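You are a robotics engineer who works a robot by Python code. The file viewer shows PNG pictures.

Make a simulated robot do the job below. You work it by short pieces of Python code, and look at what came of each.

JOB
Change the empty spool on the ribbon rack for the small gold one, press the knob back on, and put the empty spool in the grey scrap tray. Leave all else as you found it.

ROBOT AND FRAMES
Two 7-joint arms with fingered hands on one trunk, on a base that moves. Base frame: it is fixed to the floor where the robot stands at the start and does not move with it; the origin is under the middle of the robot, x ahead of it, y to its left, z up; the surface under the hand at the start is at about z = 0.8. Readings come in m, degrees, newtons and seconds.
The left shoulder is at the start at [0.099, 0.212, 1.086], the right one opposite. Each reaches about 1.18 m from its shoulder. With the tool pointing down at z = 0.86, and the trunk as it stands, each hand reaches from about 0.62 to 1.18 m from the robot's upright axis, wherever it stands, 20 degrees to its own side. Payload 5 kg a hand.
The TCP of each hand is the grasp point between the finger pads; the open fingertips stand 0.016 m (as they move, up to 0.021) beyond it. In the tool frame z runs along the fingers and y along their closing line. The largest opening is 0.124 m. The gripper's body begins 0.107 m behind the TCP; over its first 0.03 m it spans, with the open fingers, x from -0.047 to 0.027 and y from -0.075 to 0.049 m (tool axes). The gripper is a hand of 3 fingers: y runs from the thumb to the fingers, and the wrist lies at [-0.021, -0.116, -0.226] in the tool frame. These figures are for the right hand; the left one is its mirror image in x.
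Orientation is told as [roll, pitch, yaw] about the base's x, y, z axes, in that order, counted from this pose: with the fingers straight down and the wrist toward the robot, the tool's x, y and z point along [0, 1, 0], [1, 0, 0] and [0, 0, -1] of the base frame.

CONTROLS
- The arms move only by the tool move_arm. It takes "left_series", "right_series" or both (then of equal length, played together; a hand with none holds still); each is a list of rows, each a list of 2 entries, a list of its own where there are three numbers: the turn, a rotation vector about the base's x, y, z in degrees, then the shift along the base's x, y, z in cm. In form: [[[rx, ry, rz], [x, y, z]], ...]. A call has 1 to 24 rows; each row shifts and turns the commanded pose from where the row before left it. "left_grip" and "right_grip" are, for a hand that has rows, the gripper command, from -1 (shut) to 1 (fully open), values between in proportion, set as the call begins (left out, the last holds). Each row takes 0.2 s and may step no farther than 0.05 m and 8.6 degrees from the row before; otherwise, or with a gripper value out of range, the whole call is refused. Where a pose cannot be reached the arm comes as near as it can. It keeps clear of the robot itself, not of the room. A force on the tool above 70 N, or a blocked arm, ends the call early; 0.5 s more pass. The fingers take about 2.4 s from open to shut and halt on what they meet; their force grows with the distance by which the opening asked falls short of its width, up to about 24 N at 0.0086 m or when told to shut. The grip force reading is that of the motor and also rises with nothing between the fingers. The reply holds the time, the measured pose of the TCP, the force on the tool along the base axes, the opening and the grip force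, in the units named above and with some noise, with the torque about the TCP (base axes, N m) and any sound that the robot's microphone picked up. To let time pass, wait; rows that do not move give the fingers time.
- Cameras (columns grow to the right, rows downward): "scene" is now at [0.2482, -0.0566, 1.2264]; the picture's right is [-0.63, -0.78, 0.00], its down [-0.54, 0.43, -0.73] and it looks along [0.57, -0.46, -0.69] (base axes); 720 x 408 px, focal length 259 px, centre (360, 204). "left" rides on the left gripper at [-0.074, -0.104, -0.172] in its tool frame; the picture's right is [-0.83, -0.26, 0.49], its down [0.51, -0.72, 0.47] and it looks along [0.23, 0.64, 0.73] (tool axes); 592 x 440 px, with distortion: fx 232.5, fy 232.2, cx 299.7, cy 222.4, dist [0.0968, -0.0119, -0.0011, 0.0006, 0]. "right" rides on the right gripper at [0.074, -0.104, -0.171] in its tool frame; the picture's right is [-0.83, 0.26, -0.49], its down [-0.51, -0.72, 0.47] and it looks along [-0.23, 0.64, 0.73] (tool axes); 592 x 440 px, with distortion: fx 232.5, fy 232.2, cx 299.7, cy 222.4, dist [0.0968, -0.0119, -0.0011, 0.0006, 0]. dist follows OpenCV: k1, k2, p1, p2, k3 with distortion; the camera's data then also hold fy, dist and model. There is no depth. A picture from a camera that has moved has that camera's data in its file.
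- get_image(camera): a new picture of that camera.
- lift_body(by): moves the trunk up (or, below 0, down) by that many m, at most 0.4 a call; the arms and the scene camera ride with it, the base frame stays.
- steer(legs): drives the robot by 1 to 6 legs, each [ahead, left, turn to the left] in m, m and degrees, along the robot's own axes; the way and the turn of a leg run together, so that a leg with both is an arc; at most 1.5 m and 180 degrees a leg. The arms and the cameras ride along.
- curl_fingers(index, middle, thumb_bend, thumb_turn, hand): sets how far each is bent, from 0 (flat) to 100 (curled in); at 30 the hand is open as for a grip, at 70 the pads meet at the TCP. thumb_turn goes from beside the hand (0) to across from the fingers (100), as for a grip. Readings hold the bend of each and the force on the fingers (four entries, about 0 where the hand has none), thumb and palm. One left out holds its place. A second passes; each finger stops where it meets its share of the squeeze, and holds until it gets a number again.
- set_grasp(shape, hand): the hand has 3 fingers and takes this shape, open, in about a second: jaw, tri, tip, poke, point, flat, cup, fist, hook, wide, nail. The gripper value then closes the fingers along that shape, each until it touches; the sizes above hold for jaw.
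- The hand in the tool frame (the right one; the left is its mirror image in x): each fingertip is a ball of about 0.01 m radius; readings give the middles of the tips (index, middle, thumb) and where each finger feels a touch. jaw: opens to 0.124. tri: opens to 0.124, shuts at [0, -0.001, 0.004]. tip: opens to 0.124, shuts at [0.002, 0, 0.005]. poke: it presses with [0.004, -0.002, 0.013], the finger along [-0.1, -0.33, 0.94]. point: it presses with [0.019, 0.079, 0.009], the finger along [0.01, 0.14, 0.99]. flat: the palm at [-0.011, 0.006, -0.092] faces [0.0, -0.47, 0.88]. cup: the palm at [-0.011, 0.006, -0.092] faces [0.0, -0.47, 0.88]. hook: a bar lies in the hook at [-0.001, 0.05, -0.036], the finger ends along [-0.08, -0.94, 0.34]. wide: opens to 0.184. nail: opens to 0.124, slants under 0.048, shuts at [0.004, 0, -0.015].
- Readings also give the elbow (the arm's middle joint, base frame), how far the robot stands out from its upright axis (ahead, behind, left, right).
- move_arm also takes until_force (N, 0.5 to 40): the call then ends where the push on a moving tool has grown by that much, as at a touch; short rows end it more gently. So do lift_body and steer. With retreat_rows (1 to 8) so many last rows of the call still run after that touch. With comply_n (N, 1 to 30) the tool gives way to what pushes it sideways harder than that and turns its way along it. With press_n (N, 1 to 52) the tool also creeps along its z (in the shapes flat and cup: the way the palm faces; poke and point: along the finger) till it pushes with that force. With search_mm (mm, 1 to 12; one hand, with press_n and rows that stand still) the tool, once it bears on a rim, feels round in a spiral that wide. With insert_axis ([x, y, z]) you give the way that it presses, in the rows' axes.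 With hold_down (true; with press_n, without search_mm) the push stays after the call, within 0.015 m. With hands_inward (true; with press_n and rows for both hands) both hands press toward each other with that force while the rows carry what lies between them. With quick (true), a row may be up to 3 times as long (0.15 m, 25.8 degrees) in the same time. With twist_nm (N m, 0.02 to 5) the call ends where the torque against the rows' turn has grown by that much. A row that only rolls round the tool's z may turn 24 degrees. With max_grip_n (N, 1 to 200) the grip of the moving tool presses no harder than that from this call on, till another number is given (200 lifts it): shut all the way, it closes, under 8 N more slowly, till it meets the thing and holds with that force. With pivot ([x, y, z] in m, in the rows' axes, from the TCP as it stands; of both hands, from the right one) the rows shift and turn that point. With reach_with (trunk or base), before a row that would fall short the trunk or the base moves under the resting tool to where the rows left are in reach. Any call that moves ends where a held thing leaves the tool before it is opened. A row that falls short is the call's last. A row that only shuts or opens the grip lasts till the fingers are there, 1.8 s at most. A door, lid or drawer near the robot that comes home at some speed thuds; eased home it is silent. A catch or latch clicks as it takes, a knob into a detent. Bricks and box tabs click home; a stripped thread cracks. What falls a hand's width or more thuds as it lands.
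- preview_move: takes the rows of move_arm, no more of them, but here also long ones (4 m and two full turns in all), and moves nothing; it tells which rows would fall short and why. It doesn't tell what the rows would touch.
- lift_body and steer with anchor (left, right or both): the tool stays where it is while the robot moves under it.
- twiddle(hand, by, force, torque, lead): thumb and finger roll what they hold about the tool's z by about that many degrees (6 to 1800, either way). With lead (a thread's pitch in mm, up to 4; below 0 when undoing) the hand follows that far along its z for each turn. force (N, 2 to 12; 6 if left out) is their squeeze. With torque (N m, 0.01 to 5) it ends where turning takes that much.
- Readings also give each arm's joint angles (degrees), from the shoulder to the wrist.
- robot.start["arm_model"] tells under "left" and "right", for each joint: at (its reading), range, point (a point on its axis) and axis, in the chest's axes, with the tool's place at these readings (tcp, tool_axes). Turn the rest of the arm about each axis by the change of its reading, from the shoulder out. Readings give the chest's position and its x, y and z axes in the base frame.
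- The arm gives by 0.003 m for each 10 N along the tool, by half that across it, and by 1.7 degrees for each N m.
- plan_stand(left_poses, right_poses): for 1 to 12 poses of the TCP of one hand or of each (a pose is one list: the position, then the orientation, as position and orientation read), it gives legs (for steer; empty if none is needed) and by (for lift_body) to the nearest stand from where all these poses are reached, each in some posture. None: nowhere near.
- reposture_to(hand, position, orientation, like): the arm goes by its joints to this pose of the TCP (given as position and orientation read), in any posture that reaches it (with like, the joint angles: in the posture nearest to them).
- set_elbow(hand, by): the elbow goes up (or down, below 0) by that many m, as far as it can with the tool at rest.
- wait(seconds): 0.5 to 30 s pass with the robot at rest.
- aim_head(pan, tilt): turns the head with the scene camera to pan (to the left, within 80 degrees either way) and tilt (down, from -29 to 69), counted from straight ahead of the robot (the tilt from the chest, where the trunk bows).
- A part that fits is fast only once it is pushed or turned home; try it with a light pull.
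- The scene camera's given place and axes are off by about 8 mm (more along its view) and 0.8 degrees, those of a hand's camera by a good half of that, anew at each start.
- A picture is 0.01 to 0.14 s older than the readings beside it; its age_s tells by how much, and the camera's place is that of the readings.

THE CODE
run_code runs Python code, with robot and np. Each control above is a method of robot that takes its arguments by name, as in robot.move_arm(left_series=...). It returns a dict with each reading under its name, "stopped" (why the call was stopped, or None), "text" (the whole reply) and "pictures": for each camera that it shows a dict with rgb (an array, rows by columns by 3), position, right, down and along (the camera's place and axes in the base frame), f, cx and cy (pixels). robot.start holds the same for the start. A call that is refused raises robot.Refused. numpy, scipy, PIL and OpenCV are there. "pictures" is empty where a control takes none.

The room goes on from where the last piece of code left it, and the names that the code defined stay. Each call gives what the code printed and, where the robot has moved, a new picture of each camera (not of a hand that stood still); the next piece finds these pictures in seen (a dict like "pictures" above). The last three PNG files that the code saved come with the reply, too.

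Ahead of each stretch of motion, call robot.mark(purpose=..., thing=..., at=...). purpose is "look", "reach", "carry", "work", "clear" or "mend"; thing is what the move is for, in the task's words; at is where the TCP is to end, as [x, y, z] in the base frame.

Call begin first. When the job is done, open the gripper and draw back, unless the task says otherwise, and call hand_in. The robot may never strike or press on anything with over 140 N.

Request:
begin()

```text
The code runs in /workdir/runs/start0.
time: 0.0
left_position: [0.8159, -0.1409, 1.0944]
left_orientation: [0.0, 0.0, 0.0]
left_wrist_force: [0.5, -1.1, -0.3]
left_moment: [0.0, -0.04, -0.02]
left_opening: 0.1237
left_grasp_force: 0.0
left_shape: jaw
left_bend: [30.0, 30.0, 30.0, 97.0]
left_finger forces: [0.0, 0.0, 0.0, 0.1, 0.0, 0.0]
left_fingertips: [[-0.0089, 0.0705, 0.0036], [0.016, 0.0705, 0.0054], [0.0006, -0.0716, 0.0022]]
left_joint angles: [136.5, 12.2, -75.0, 85.5, -116.8, 96.0, -111.6]
left_elbow: [0.5662, 0.279, 1.1816]
right_position: [0.4637, -0.702, 1.043]
right_orientation: [0.0, -0.1, 0.0]
right_wrist_force: [0.2, -0.1, -0.2]
right_moment: [0.0, 0.05, 0.0]
right_opening: 0.1237
right_grasp_force: 0.0
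right_shape: jaw
right_bend: [30.0, 30.0, 30.0, 97.0]
right_finger forces: [0.1, 0.1, 0.0, 0.0, 0.0, 0.0]
right_fingertips: [[0.0089, 0.0708, 0.0036], [-0.0153, 0.0722, 0.0047], [-0.0007, -0.0724, 0.0022]]
right_joint angles: [51.6, 146.7, -51.9, 108.6, -2.6, 32.4, 123.3]
right_elbow: [0.0163, -0.496, 1.4629]
trunk travel left (down, up): [-0.275, 0.288]
robot x, y, heading: [-0.0003, -0.0041, 0.0]
stands out: [0.911, 0.297, 0.362, 0.791]
chest position: [0.0825, -0.0001, 1.0977]
chest axes: [[0.8074, 0.0, -0.59], [0.0, 1.0, 0.0], [0.59, 0.0, 0.8074]]
head pan, tilt: [-38.8, 43.4]
at 0 s; pictures: scene, right, left
```

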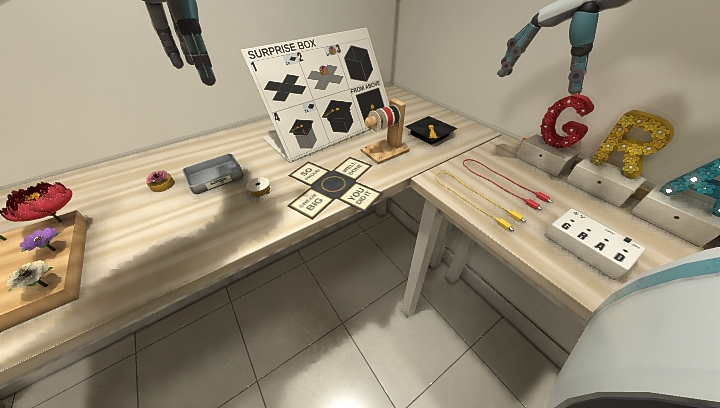

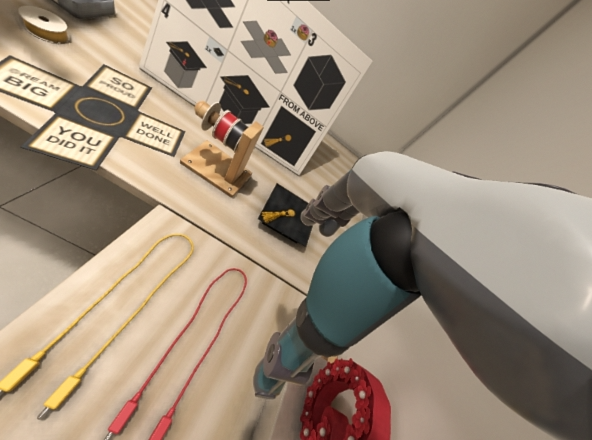

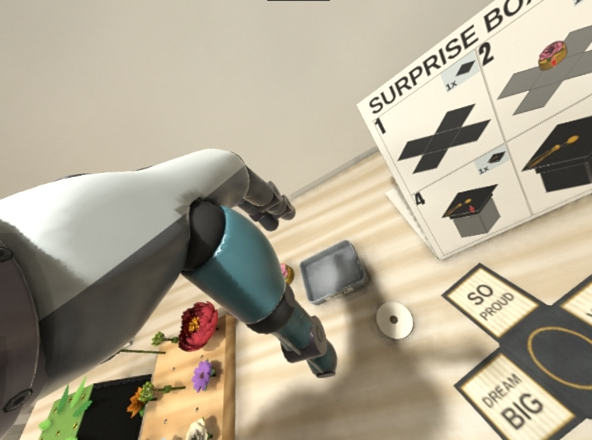

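```python
from PIL import Image
import cv2
print(robot.start.keys())
for k,p in robot.start['pictures'].items():
    print(k,{a:b for a,b in p.items() if a!='rgb'})
print(robot.start['arm_model'])
def crop(p,box,s,name):
    im=Image.fromarray(p['rgb']).crop(box); im=im.resize((im.width*s,im.height*s),Image.LANCZOS); im.save(name)
P0=robot.start['pictures']
crop(P0['scene'],(330,70,470,190),8,'a.png')
crop(P0['right'],(160,70,300,210),8,'b.png')
crop(P0['scene'],(130,130,300,230),7,'c.png')
```

```text
dict_keys(['stopped', 'text', 'time', 'left_position', 'left_orientation', 'left_wrist_force', 'left_moment', 'left_opening', 'left_grasp_force', 'left_shape', 'left_bend', 'left_finger forces', 'left_fingertips', 'left_joint angles', 'left_elbow', 'right_position', 'right_orientation', 'right_wrist_force', 'right_moment', 'right_opening', 'right_grasp_force', 'right_shape', 'right_bend', 'right_finger forces', 'right_fingertips', 'right_joint angles', 'right_elbow', 'trunk travel left (down, up)', 'robot x, y, heading', 'stands out', 'chest position', 'chest axes', 'head pan, tilt', 'pictures', 'arm_model'])
scene {'position': array([ 0.2482, -0.0566,  1.2264]), 'right': array([-0.6269, -0.7791,  0.    ]), 'down': array([-0.5351,  0.4306, -0.7268]), 'along': array([ 0.5662, -0.4556, -0.6869]), 'f': 258.7, 'cx': 360.0, 'cy': 204.0, 'age_s': 0.034}
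right {'position': array([ 0.3579, -0.6267,  1.2153]), 'right': array([ 0.2606, -0.8293,  0.4942]), 'down': array([-0.7216, -0.5074, -0.4709]), 'along': array([ 0.6414, -0.2339, -0.7308]), 'f': 232.5, 'cx': 299.7, 'cy': 222.4, 'fy': 232.2, 'dist': array([ 0.0968, -0.0119, -0.0011,  0.0006,  0.    ]), 'model': 'radial', 'age_s': 0.022}
left {'position': array([ 0.7119, -0.2138,  1.2669]), 'right': array([-0.2626, -0.8291, -0.4934]), 'down': array([-0.7208,  0.5085, -0.4709]), 'along': array([ 0.6414,  0.232 , -0.7313]), 'f': 232.5, 'cx': 299.7, 'cy': 222.4, 'fy': 232.2, 'dist': array([ 0.0968, -0.0119, -0.0011,  0.0006,  0.    ]), 'model': 'radial', 'age_s': 0.024}
{'left': {'at': [136.48, 12.18, -75.01, 85.46, -116.81, 96.0, -111.62], 'range': [[-66.0, 170.0], [-23.0, 147.0], [-147.0, 147.0], [2.0, 144.0], [-164.0, 164.0], [-115.0, 115.0], [-172.0, 172.0]], 'point': [[0.02, 0.1279, 0.0], [0.02, 0.2117, 0.0], [0.1166, 0.242, 0.1017], [0.3403, 0.2787, 0.3508], [0.3654, 0.1583, 0.4291], [0.3673, -0.1193, 0.5435], [0.4199, -0.1193, 0.5275]], 'axis': [[0.0, -1.0, 0.0], [-0.7251, 0.0, 0.6886], [-0.6731, -0.211, -0.7088], [0.738, -0.2529, -0.6256], [-0.0062, 0.9246, -0.381], [0.2693, 0.3684, 0.8898], [-0.9571, -0.0001, 0.2898]], 'slides': [False, False, False, False, False, False, False], 'tcp': [0.5938, -0.1406, 0.4297], 'tool_axes': [[-0.0001, 1.0, 0.0], [0.8074, 0.0001, 0.59], [0.59, 0.0, -0.8074]]}, 'right': {'at': [51.58, 146.68, -51.92, 108.57, -2.62, 32.4, 123.25], 'range': [[-66.0, 170.0], [-23.0, 147.0], [-147.0, 147.0], [2.0, 144.0], [-164.0, 164.0], [-115.0, 115.0], [-172.0, 172.0]], 'point': [[0.02, -0.128, 0.0], [0.02, -0.2117, 0.0], [-0.074, -0.2906, 0.0745], [-0.2673, -0.4982, 0.2561], [-0.1551, -0.5878, 0.2816], [0.1131, -0.7225, 0.293], [0.1657, -0.7225, 0.2771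]], 'axis': [[0.0, -1.0, 0.0], [-0.6215, 0.0, -0.7834], [-0.6546, -0.5494, 0.5193], [0.2238, 0.5153, 0.8273], [0.893, -0.4485, 0.0378], [0.2414, 0.5482, 0.8007], [0.9575, -0.0005, -0.2884]], 'slides': [False, False, False, False, False, False, False], 'tcp': [0.3398, -0.7012, 0.1795], 'tool_axes': [[0.0005, 1.0, 0.0001], [0.8066, -0.0004, 0.5912], [0.5912, -0.0003, -0.8066]]}}
at 0 s; pictures: a.png, b.png, c.png
```

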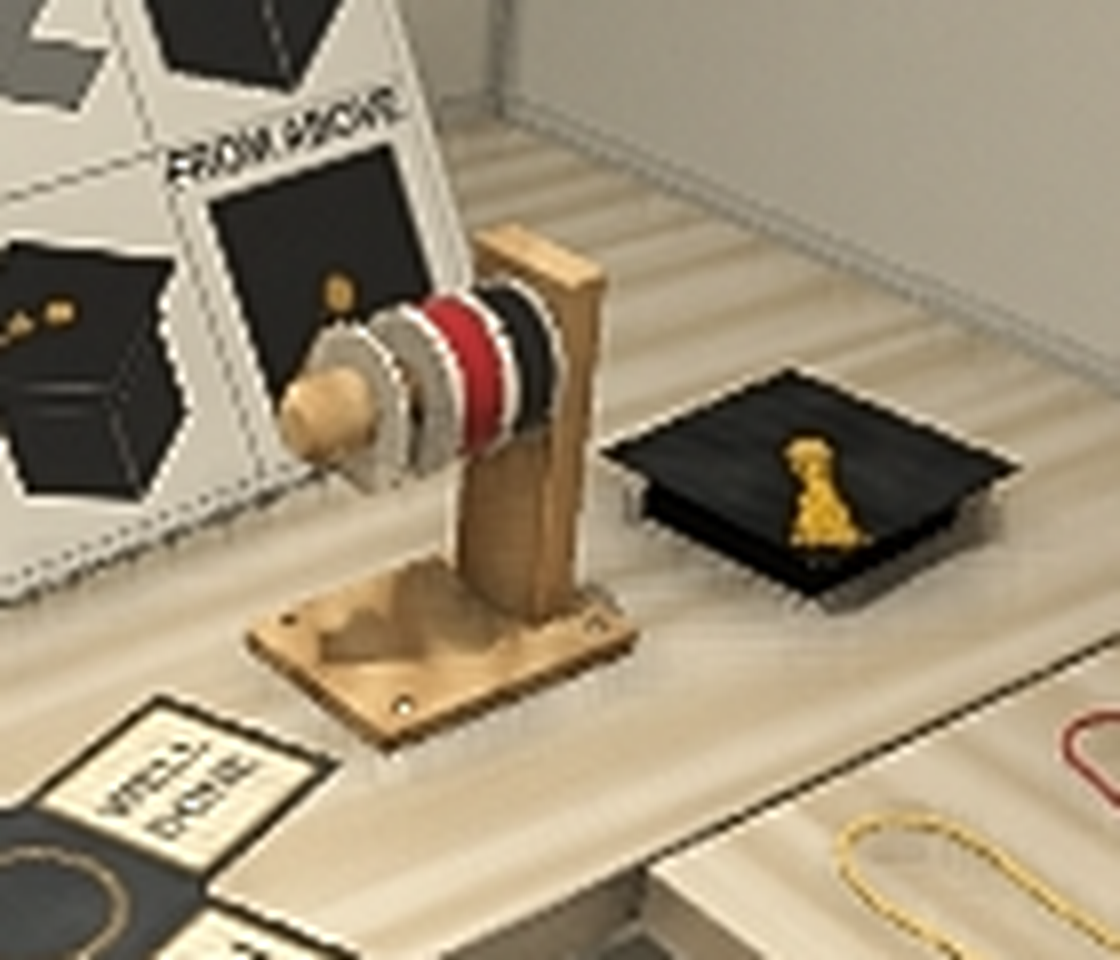

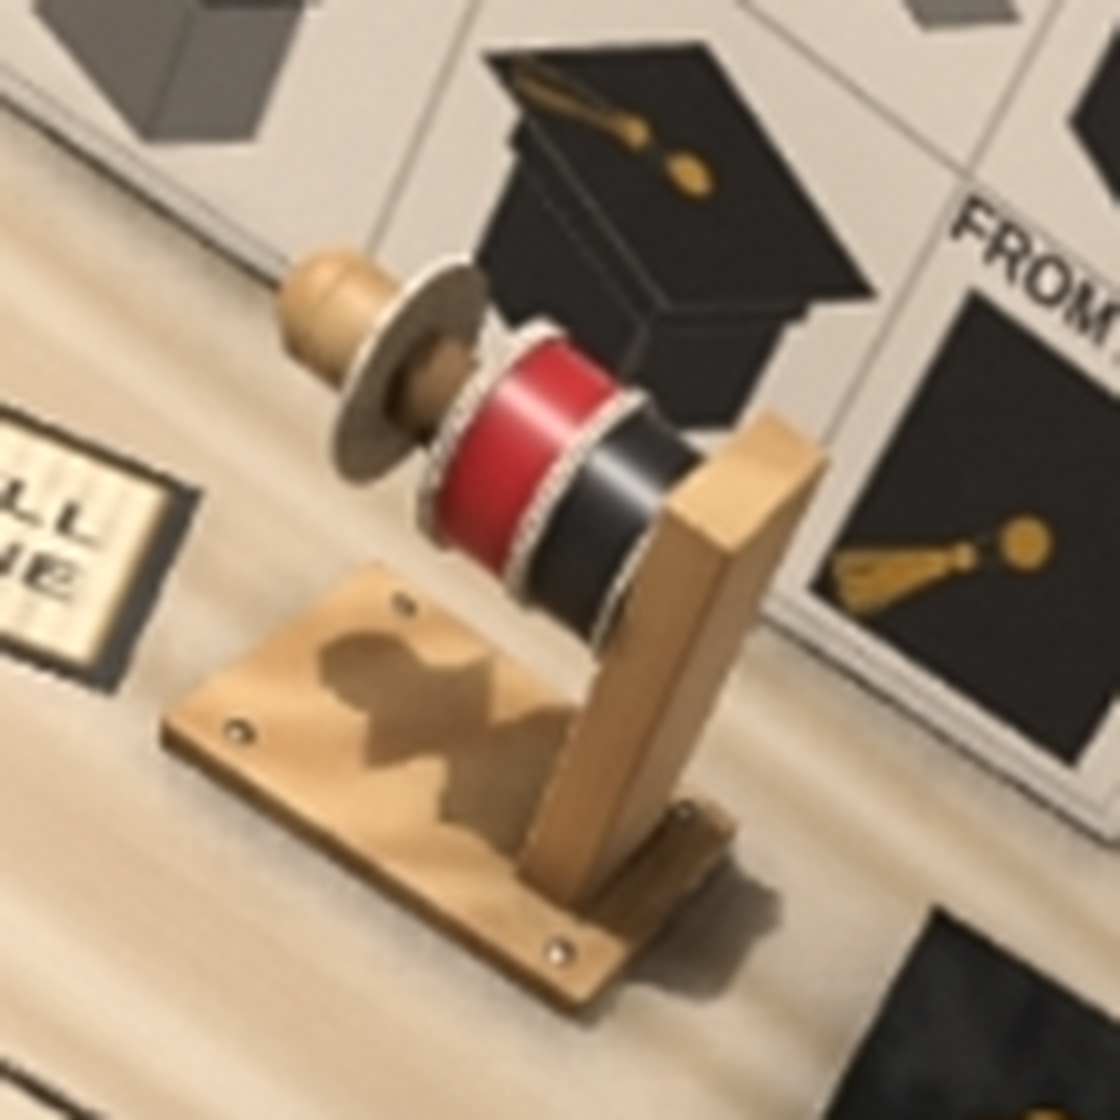

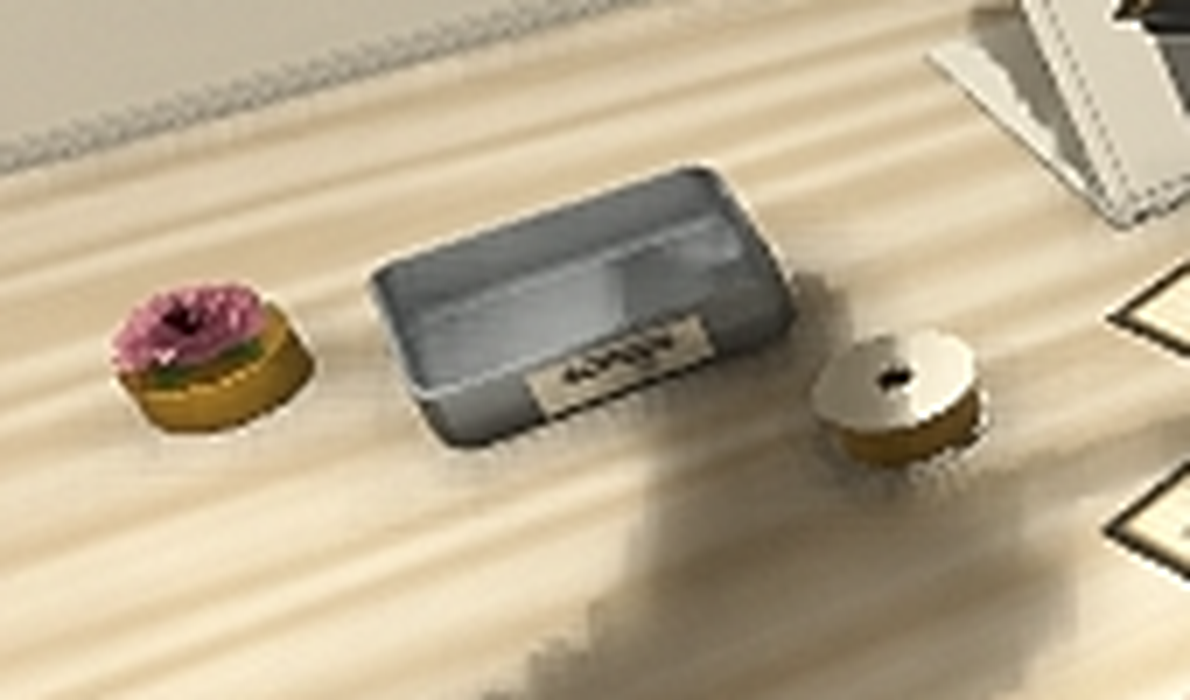

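```python
from scipy.spatial.transform import Rotation as Rot
np.set_printoptions(precision=4,suppress=True,linewidth=160)
def Kof(p): return np.array([[p['f'],0,p['cx']],[0,p.get('fy',p['f']),p['cy']],[0,0,1.]])
def Rof(p): return np.array([p['right'],p['down'],p['along']]).T
def ray(p,u,v):
    if 'dist' in p:
        xy=cv2.undistortPointsIter(np.array([[[u,v]]],float),Kof(p),np.array(p['dist'],float),None,None,(3,50,1e-9))[0,0]
    else: xy=[(u-p['cx'])/p['f'],(v-p['cy'])/p['f']]
    d=Rof(p)@np.array([xy[0],xy[1],1]); return np.array(p['position']),d/np.linalg.norm(d)
def proj(p,X):
    X=np.atleast_2d(X).astype(float); c=(X-p['position'])@Rof(p)
    uv,_=cv2.projectPoints(c,np.zeros(3),np.zeros(3),Kof(p),np.array(p.get('dist',np.zeros(5)),float)); return uv[:,0]
def onz(p,u,v,z):
    o,d=ray(p,u,v); return o+d*(z-o[2])/d[2]
def tri(*obs):
    A=np.zeros((3,3));b=np.zeros(3);rs=[ray(*o) for o in obs]
    for o,d in rs:
        M=np.eye(3)-np.outer(d,d);A+=M;b+=M@o
    X=np.linalg.solve(A,b)
    return X,[round(np.linalg.norm(np.cross(X-o,d)),4) for o,d in rs]
S,Rr,L=P0['scene'],P0['right'],P0['left']
def a(x,y): return (S,330+x/8-.5,70+y/8-.5)
def b(x,y): return (Rr,160+x/8-.5,70+y/8-.5)
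def c(x,y): return (S,130+x/7-.5,130+y/7-.5)
print('screw front near',tri(a(404,706),b(238,733)))
print('screw front far',tri(a(288,620),b(404,603)))
print('screw back near',tri(a(597,625),b(560,952)))
print('post top near back',tri(a(607,273),b(728,553)))
print('post top near front',tri(a(573,290),b(664,503)))
print('post top far back',tri(a(512,226),b(826,458)))
print('post top far front',tri(a(474,238),b(772,412)))
print('knob',tri(a(322,415),b(330,305)))
print('gold hole',tri(c(895,377),(L,393.5,319.5)))
crop(L,(270,220,450,360),7,'a.png')
crop(Rr,(0,0,160,80),7,'b.png')
```

```text
screw front near (array([ 0.6971, -0.4923,  0.8158]), [np.float64(0.0022), np.float64(0.0022)])
screw front far (array([ 0.7687, -0.498 ,  0.8151]), [np.float64(0.002), np.float64(0.002)])
screw back near (array([ 0.69  , -0.5832,  0.8169]), [np.float64(0.003), np.float64(0.003)])
post top near back (array([ 0.7023, -0.5781,  0.9464]), [np.float64(0.0027), np.float64(0.0027)])
post top near front (array([ 0.703 , -0.5623,  0.9456]), [np.float64(0.0015), np.float64(0.0015)])
post top far back (array([ 0.7516, -0.5822,  0.946 ]), [np.float64(0.0026), np.float64(0.0026)])
post top far front (array([ 0.7547, -0.5669,  0.945 ]), [np.float64(0.0023), np.float64(0.0023)])
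knob (array([ 0.7309, -0.479 ,  0.9164]), [np.float64(0.002), np.float64(0.002)])
gold hole (array([ 0.8097, -0.1713,  0.8161]), [np.float64(0.0037), np.float64(0.0037)])
at 0 s; pictures: a.png, b.png
```

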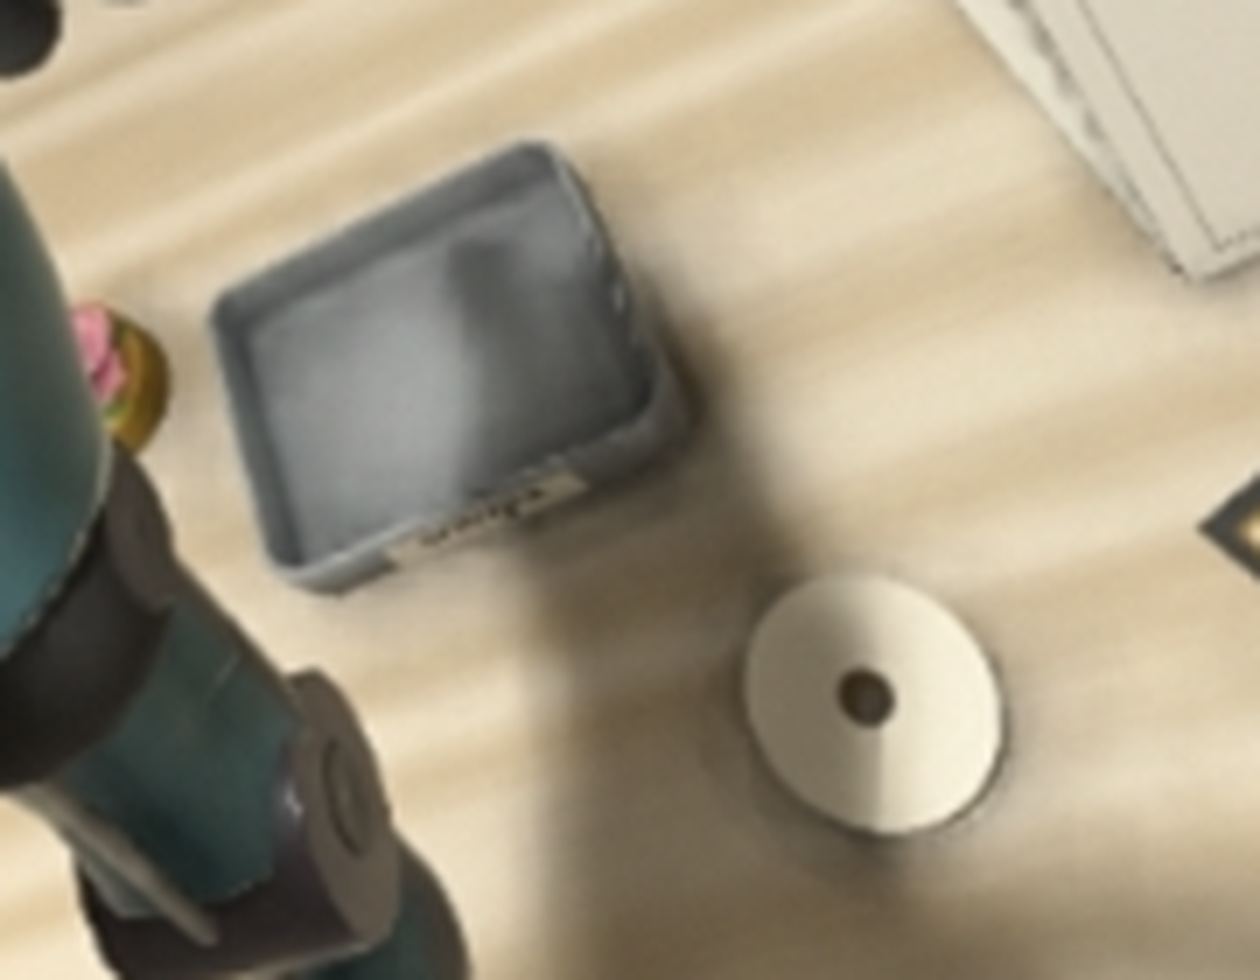

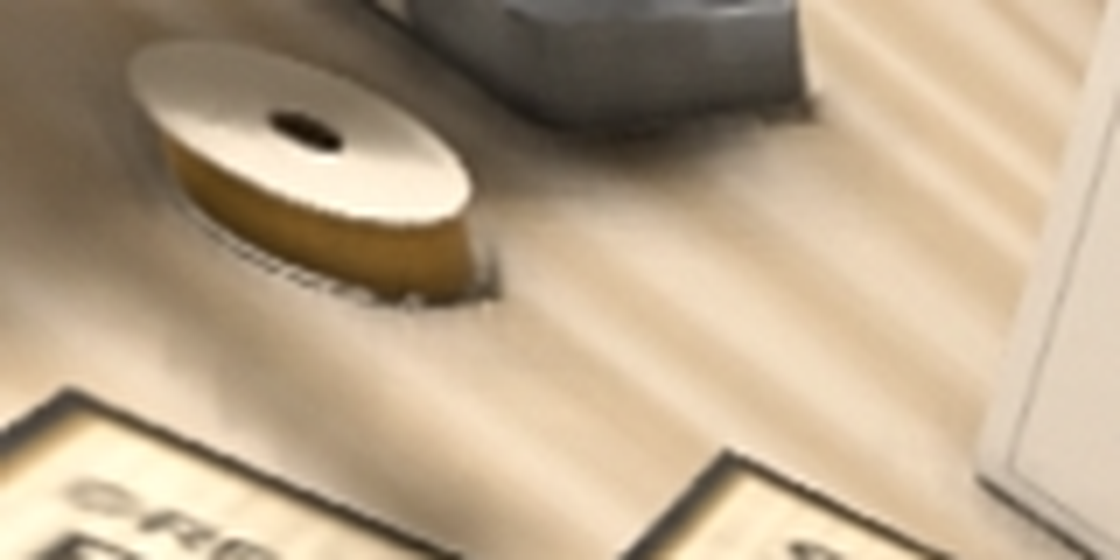

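```python
def ortho(p,x0,x1,y0,y1,z,res=0.001):
    xs=np.arange(x1,x0,-res);ys=np.arange(y1,y0,-res)
    X,Y=np.meshgrid(xs,ys,indexing='ij');Pw=np.stack([X,Y,np.full_like(X,z)],-1).reshape(-1,3)
    uv=fproj(p,Pw).reshape(len(xs),len(ys),2).astype(np.float32)
    return cv2.remap(p['rgb'],uv[...,0],uv[...,1],cv2.INTER_CUBIC)
def fproj(p,Pw):
    c=(np.atleast_2d(Pw)-p['position'])@Rof(p)
    x=c[:,0]/c[:,2];y=c[:,1]/c[:,2];r2=x*x+y*y
    k1,k2,p1,p2,k3=p.get('dist',np.zeros(5))
    g=1+k1*r2+k2*r2*r2
    xd=x*g+2*p1*x*y+p2*(r2+2*x*x);yd=y*g+p1*(r2+2*y*y)+2*p2*x*y
    uv=np.stack([xd*p['f']+p['cx'],yd*p.get('fy',p['f'])+p['cy']],-1)
    uv[(c[:,2]<=0)|(r2>6)]=-50
    return uv
def gridimg(im,x1,y1,res,step=0.1):
    im=im.copy();h,w=im.shape[:2]
    for x in np.arange(np.floor(x1/step)*step,x1-h*res,-step):
        r=int(round((x1-x)/res));cv2.line(im,(0,r),(w,r),(0,120,255),1);cv2.putText(im,'%.2f'%x,(2,r-2),0,.45,(0,0,255),1)
    for y in np.arange(np.floor(y1/step)*step,y1-w*res,-step):
        r=int(round((y1-y)/res));cv2.line(im,(r,0),(r,h),(0,120,255),1);cv2.putText(im,'%.2f'%y,(r+2,12),0,.45,(0,0,255),1)
    return im
for n,p in zip('abc',(S,Rr,L)):
    Image.fromarray(gridimg(ortho(p,0.3,1.2,-0.9,0.3,0.8),1.2,0.3,0.001)).save(n+'.png')
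```

```text
at 0 s; pictures: a.png, b.png, c.png
```

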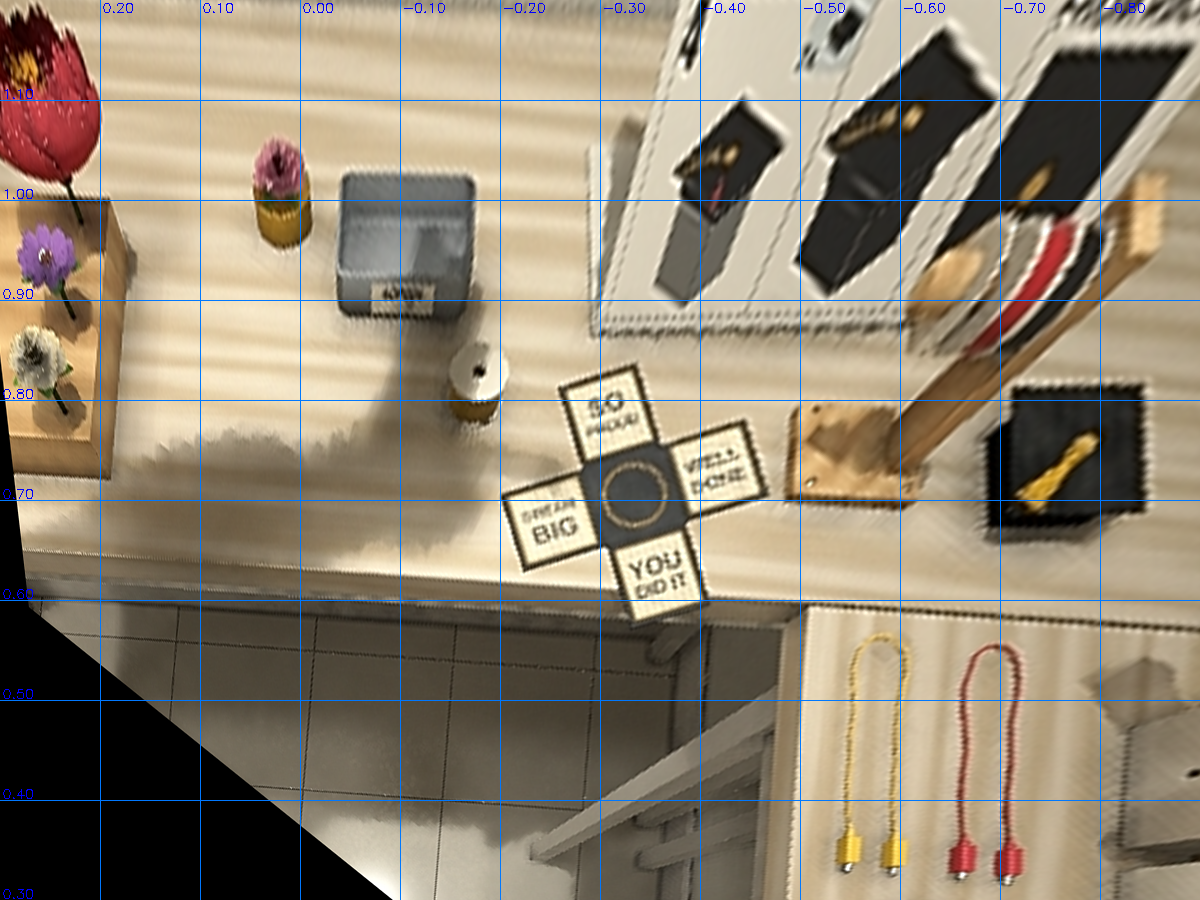

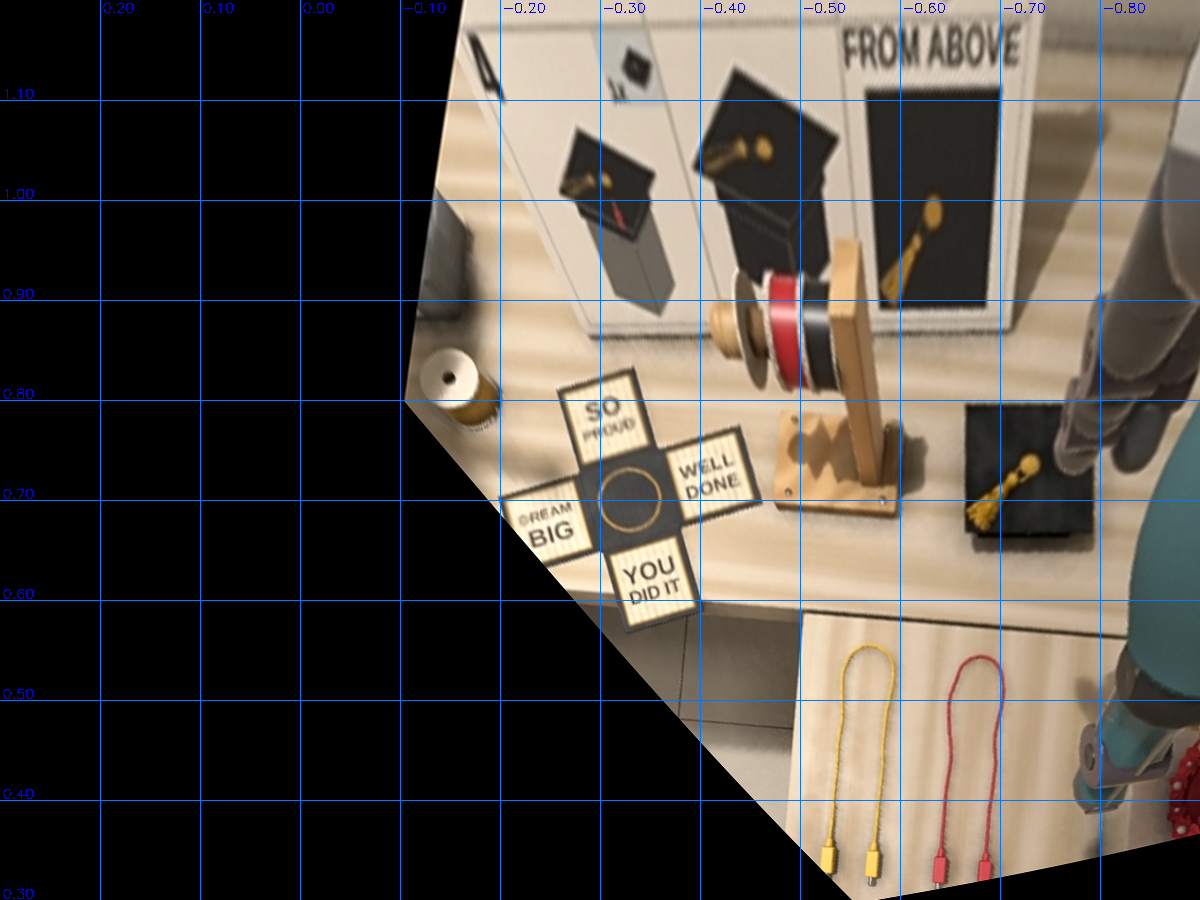

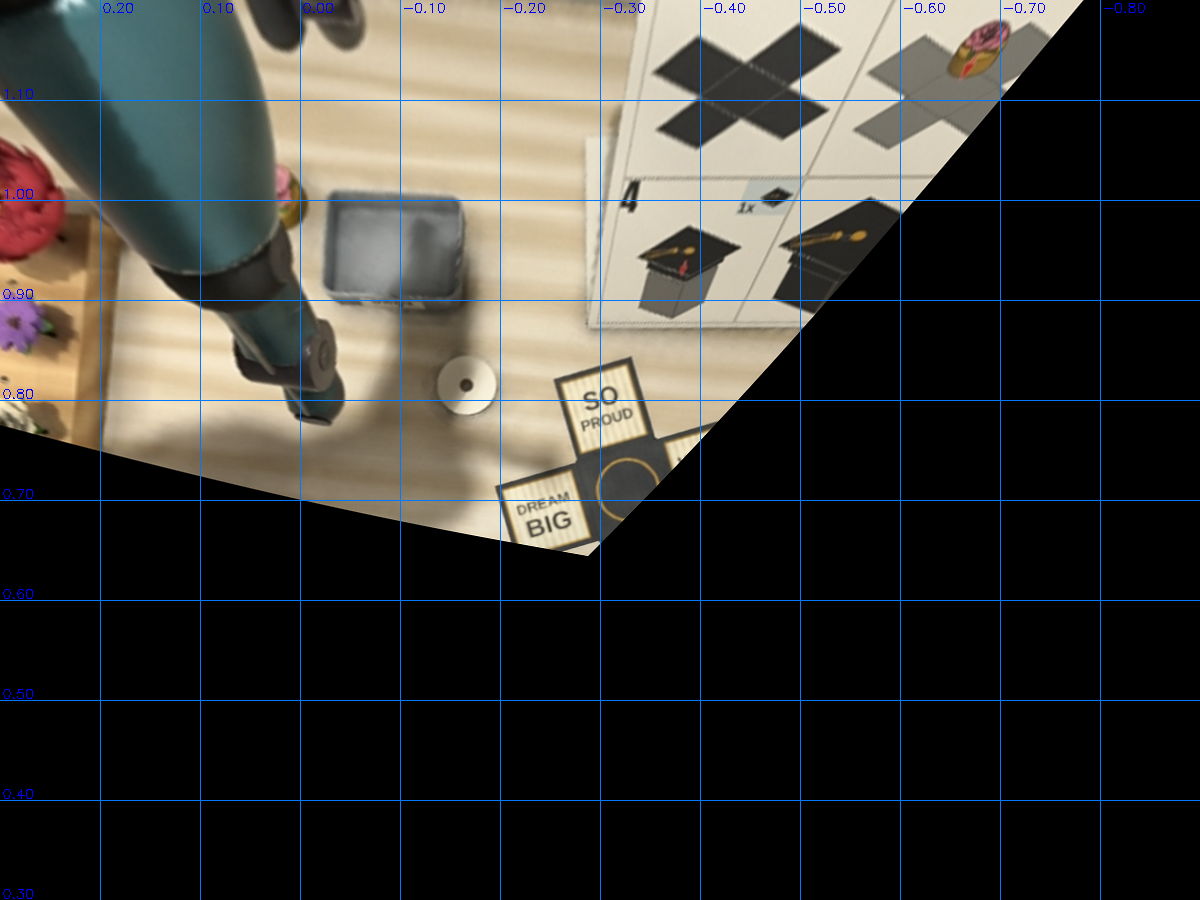

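```python
R0=np.array([[0,1,0],[1,0,0],[0,0,-1.]]).T
def Rori(o): return Rot.from_euler('xyz',o,degrees=True).as_matrix()@R0
def oriR(R): return Rot.from_matrix(R@R0.T).as_euler('xyz',degrees=True)
st=robot.start
def rowsto(p0,Ra,p1,Rb,n=1):
    rv=Rot.from_matrix(Rb@Ra.T).as_rotvec(degrees=True)
    return [[list(rv/n),list((np.array(p1)-p0)*100/n)] for i in range(n)]
for hand in('right','left'):
  for o in ([-90,0,-4],[-90,30,-4],[-90,60,-4],[-90,89,-4],[0,0,-4],[-45,0,-4]):
    r=rowsto(np.array(st[hand+'_position']),Rori(st[hand+'_orientation']),[0.735,-0.41,0.915],Rori(o),1)
    r.append([[0,0,0],[-0.5,-7,0]])
    out=robot.preview_move(**{hand+'_series':r})
    print(hand,o,out['text'])
print(out.keys())
```

```text
right [-90, 0, -4] right hand would fall short: row 1, 2 (row 1: joint 2, 7 at its end (1 is at the shoulder); short by 0.344 m and 75.0 degrees; another posture of the arm reaches the last pose; with reach_with the robot looks for a place from which the rows are in reach)
right fingertips at the last pose, as now bent (base frame): [[0.8, -0.488, 0.906], [0.801, -0.489, 0.931], [0.657, -0.476, 0.915]]
right [-90, 30, -4] right hand would fall short: row 1, 2 (row 1: joint 2, 7 at its end (1 is at the shoulder); short by 0.325 m and 73.0 degrees; another posture of the arm reaches the last pose; with reach_with the robot looks for a place from which the rows are in reach)
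right fingertips at the last pose, as now bent (base frame): [[0.786, -0.487, 0.871], [0.799, -0.489, 0.892], [0.667, -0.477, 0.951]]
right [-90, 60, -4] right hand would fall short: row 1, 2 (row 1: joint 2, 7 at its end (1 is at the shoulder); short by 0.276 m and 68.0 degrees; another posture of the arm reaches the last pose; with reach_with the robot looks for a place from which the rows are in reach)
right fingertips at the last pose, as now bent (base frame): [[0.757, -0.485, 0.849], [0.779, -0.488, 0.86], [0.693, -0.479, 0.977]]
right [-90, 89, -4] every row is in reach
right fingertips at the last pose, as now bent (base frame): [[0.721, -0.483, 0.843], [0.746, -0.485, 0.843], [0.728, -0.481, 0.987]]
right [0, 0, -4] right hand would fall short: row 1, 2 (row 1: joint 2, 7 at its end (1 is at the shoulder); short by 0.129 m and 2.0 degrees; another posture of the arm reaches the last pose; with reach_with the robot looks for a place from which the rows are in reach)
right fingertips at the last pose, as now bent (base frame): [[0.801, -0.475, 0.911], [0.8, -0.5, 0.91], [0.658, -0.474, 0.913]]
right [-45, 0, -4] right hand would fall short: row 1, 2 (row 1: joint 2, 7 at its end (1 is at the shoulder); short by 0.304 m and 33.0 degrees; another posture of the arm reaches the last pose; with reach_with the robot looks for a place from which the rows are in reach)
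right fingertips at the last pose, as now bent (base frame): [[0.8, -0.481, 0.905], [0.8, -0.499, 0.922], [0.657, -0.476, 0.913]]
left [-90, 0, -4] every row is in reach
left fingertips at the last pose, as now bent (base frame): [[0.8, -0.489, 0.924], [0.8, -0.49, 0.899], [0.658, -0.477, 0.915]]
left [-90, 30, -4] every row is in reach
left fingertips at the last pose, as now bent (base frame): [[0.795, -0.488, 0.888], [0.783, -0.488, 0.866], [0.668, -0.477, 0.951]]
left [-90, 60, -4] every row is in reach
left fingertips at the last pose, as now bent (base frame): [[0.773, -0.487, 0.858], [0.751, -0.486, 0.846], [0.694, -0.479, 0.978]]
left [-90, 89, -4] every row is in reach
left fingertips at the last pose, as now bent (base frame): [[0.74, -0.484, 0.844], [0.715, -0.484, 0.844], [0.729, -0.482, 0.987]]
left [0, 0, -4] left hand would fall short: row 2 (row 2: joint 2 at its end (1 is at the shoulder); short by 0.006 m and 0.0 degrees; no clear posture reaches the last pose from here; it does with the base 0.1 m ahead and 0.0 to the left; it does with the tool turned by [-1.0, -15.0, 0.0] degrees about the base axes; with reach_with the robot looks for a place from which the rows are in reach)
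left fingertips at the last pose, as now bent (base frame): [[0.8, -0.494, 0.911], [0.802, -0.469, 0.91], [0.658, -0.475, 0.913]]
left [-45, 0, -4] every row is in reach
left fingertips at the last pose, as now bent (base frame): [[0.8, -0.494, 0.919], [0.801, -0.477, 0.9], [0.658, -0.476, 0.914]]
dict_keys(['stopped', 'text', 'every row is in reach', 'left fingertips at the last pose, as now bent (base frame)', 'pictures'])
at 0 s; pictures: scene
```

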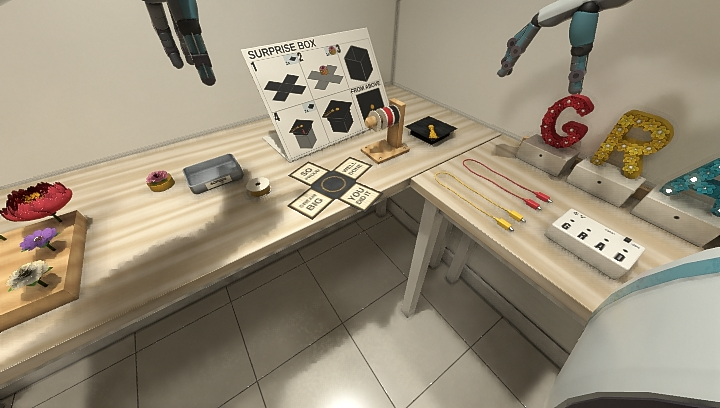

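```python
from scipy.optimize import least_squares
AM=st['arm_model']
def chest(s): return np.array(s['chest position']),np.array(s['chest axes']).T
def fk(hand,q,s=None,full=False):
    m=AM[hand];cp,cR=chest(s or st)
    Rm=np.eye(3);t=np.zeros(3);pts=[]
    for i in range(7):
        ax=np.array(m['axis'][i]);ax=ax/np.linalg.norm(ax);p=np.array(m['point'][i])
        pts.append(cp+cR@(Rm@p+t))
        Ri=Rot.from_rotvec(ax*np.radians(q[i]-m['at'][i])).as_matrix()
        t=Rm@(p-Ri@p)+t;Rm=Rm@Ri
    P=cp+cR@(Rm@np.array(m['tcp'])+t);Rt=cR@Rm@np.array(m['tool_axes']).T
    return (P,Rt,np.array(pts)) if full else (P,Rt)
for h in('left','right'):
    P,Rt,pts=fk(h,AM[h]['at'],full=True);print(P,oriR(Rt));print(pts)
def ik(hand,P,Rt,q0,s=None,w=1e-4):
    rg=np.array(AM[hand]['range']);q0=np.clip(q0,rg[:,0]+.01,rg[:,1]-.01)
    def f(q):
        p,r=fk(hand,q,s);return np.r_[(p-P),0.2*Rot.from_matrix(r@Rt.T).as_rotvec(),w*np.radians(q-q0)]
    o=least_squares(f,q0,bounds=(rg[:,0],rg[:,1]),x_scale=50,max_nfev=60);return o.x,np.linalg.norm(o.fun[:6])
def sols(hand,P,o,n=16,s=None):
    rg=np.array(AM[hand]['range']);out=[];rng=np.random.default_rng(0)
    for i in range(n):
        q,e=ik(hand,np.array(P),Rori(o),rng.uniform(rg[:,0],rg[:,1]) if i else np.array(AM[hand]['at']),s)
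        if e<0.002: out.append((np.minimum(q-rg[:,0],rg[:,1]-q).min(),q))
    out.sort(key=lambda a:-a[0])
    for m,q in out[:5]: print('   margin %.0f'%m,q.round(0),'elbow',fk(hand,q,s,True)[2][3].round(2))
for o in ([-90,0,-4],[-90,45,-4],[-90,89,-4],[0,0,-4],[0,-30,-4],[0,-60,-4]):
    print(o);sols('right',[0.73,-0.48,0.915],o)
```

```text
[ 0.8155 -0.1407  1.0943] [0.0017 0.     0.0052]
[[ 0.0986  0.1278  1.0859]
 [ 0.0986  0.2116  1.0859]
 [ 0.2366  0.2419  1.111 ]
 [ 0.5642  0.2786  1.1802]
 [ 0.6307  0.1582  1.2286]
 [ 0.6997 -0.1194  1.3198]
 [ 0.7328 -0.1194  1.2759]]
[ 0.4628 -0.7013  1.0421] [-0.0147 -0.0826 -0.0247]
[[ 0.0986 -0.1281  1.0859]
 [ 0.0986 -0.2118  1.0859]
 [ 0.0667 -0.2907  1.2015]
 [ 0.0178 -0.4983  1.4622]
 [ 0.1234 -0.5879  1.4166]
 [ 0.3467 -0.7226  1.2675]
 [ 0.3798 -0.7226  1.2237]]
[-90, 0, -4]
   margin 26 [ 56.   3.   2. 115. -61. -67. -50.] elbow [ 0.29 -0.24  0.65]
   margin 6 [ -24.  140.   29.  115.   27. -109.   48.] elbow [ 0.44 -0.5   1.25]
   margin 5 [  84.   54.  -57.  115.  -25. -110.   -8.] elbow [ 0.34 -0.58  0.89]
   margin 0 [ -20.  147.   22.  115.   34. -105.   56.] elbow [ 0.46 -0.46  1.28]
   margin 0 [ 146.   49. -136.  115. -164.  114. -144.] elbow [ 0.42 -0.55  1.18]
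[-90, 45, -4]
   margin 5 [  71.  -18.   19.  110.  -66.  -75. -105.] elbow [ 0.39 -0.08  0.73]
   margin 2 [ 126.   56. -100.  110. -151.  113.  164.] elbow [ 0.4  -0.59  1.08]
   margin 0 [ -15.  147.   24.  110. -122.   87. -169.] elbow [ 0.44 -0.46  1.32]
   margin 0 [-15. 147.  24. 110.  58. -87.  11.] elbow [ 0.44 -0.46  1.32]
   margin 0 [ -40.  127.   63.  110. -143.  108.  172.] elbow [ 0.41 -0.57  1.14]
[-90, 89, -4]
   margin 8 [ -29.  139.   47.   96.   73. -104.  -38.] elbow [ 0.45 -0.51  1.22]
   margin 7 [ -28.  140.   45.   96. -106.  103.  143.] elbow [ 0.45 -0.5   1.23]
   margin 4 [  81.  -19.   26.   96.  -84.  -93. -135.] elbow [ 0.45 -0.07  0.79]
   margin 4 [ 157.   36. -143.   96. -100.   97.  144.] elbow [ 0.46 -0.48  1.26]
   margin 1 [ 140.   46. -117.   96. -116.  114.  138.] elbow [ 0.45 -0.54  1.16]
[0, 0, -4]
   margin 31 [ -19.  101.   57.  110. -106.   59. -141.] elbow [ 0.21 -0.68  1.14]
   margin 27 [ 15. 120.   8. 110.  85. -37.  45.] elbow [ 0.22 -0.62  1.3 ]
   margin 26 [  90.   76.  -41.  110. -113.   74. -146.] elbow [ 0.22 -0.67  1.03]
   margin 23 [  79.   72.  -27.  110. -116.   79. -149.] elbow [ 0.23 -0.66  0.99]
   margin 22 [ 69.  58.  -6. 110.  54. -93.  23.] elbow [ 0.27 -0.61  0.89]
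[0, -30, -4]
   margin 21 [  38.   64.   11.  123. -142.   56. -145.] elbow [ 0.14 -0.64  0.88]
   margin 21 [ 24. 119. -12. 123.  -1. -31. 121.] elbow [ 0.18 -0.63  1.3 ]
   margin 21 [ 48.  40.  19. 123.  36. -72.  12.] elbow [ 0.2  -0.53  0.74]
   margin 21 [ 65.  92. -34. 123.  28. -39.  70.] elbow [ 0.13 -0.69  1.1 ]
   margin 21 [105.  91. -74. 123.  29. -40.  67.] elbow [ 0.12 -0.69  1.09]
[0, -60, -4]
   margin 19 [-18.  86.  33. 125. -42. -44. 121.] elbow [ 0.1  -0.69  1.05]
   margin 19 [ 41.  15.  30. 125.  41. -42. -18.] elbow [ 0.17 -0.35  0.63]
   margin 19 [ 59.  93. -47. 125. -44. -48. 127.] elbow [ 0.12 -0.69  1.09]
   margin 19 [ 60.  93. -48. 125. -44. -48. 127.] elbow [ 0.12 -0.69  1.09]
   margin 19 [ 99.  92. -86. 125. -43. -46. 125.] elbow [ 0.12 -0.69  1.08]
at 0 s; pictures: none, as the robot has not moved
```

```python
def avgpic(cam,n=4):
    ps=[robot.get_image(camera=cam)['pictures'][cam] for i in range(n)]
    p=dict(ps[0]);p['rgb']=np.mean([q['rgb'] for q in ps],0).round().astype(np.uint8)
    for k in('position','right','down','along'): p[k]=np.mean([q[k] for q in ps],0)
    U,_,Vt=np.linalg.svd(Rof(p));Rm=U@Vt;p['right'],p['down'],p['along']=Rm.T
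    p['cam']=cam;return p
V={}
for cam in('scene','right','left'): V[cam[0]+'0']=avgpic(cam)
def zoom(p,box,s,name=None,marks=None,step=10):
    x0,y0,x1,y1=box
    M=np.array([[s,0,-x0*s],[0,s,-y0*s]],float)
    im=cv2.warpAffine(p['rgb'],M,((x1-x0)*s,(y1-y0)*s),flags=cv2.INTER_CUBIC)
    for x in range(-(-x0//step)*step,x1,step):
        cv2.line(im,((x-x0)*s,0),((x-x0)*s,8),(0,0,255),1);cv2.putText(im,str(x),((x-x0)*s+2,20),0,.4,(0,0,255),1)
    for y in range(-(-y0//step)*step,y1,step):
        cv2.line(im,(0,(y-y0)*s),(8,(y-y0)*s),(0,0,255),1);cv2.putText(im,str(y),(10,(y-y0)*s+4),0,.4,(0,0,255),1)
    if marks is not None:
        for u,v in marks:
            cv2.circle(im,(int(round((u-x0)*s)),int(round((v-y0)*s))),1,(0,255,0),-1)
    if name: Image.fromarray(im).save(name)
    return im
zoom(V['s0'],(230,15,410,170),6,'a.png')
zoom(V['r0'],(130,0,380,185),5,'b.png')
zoom(V['l0'],(350,0,592,270),4,'c.png')
```

```text
at 0 s; pictures: a.png, b.png, c.png
```

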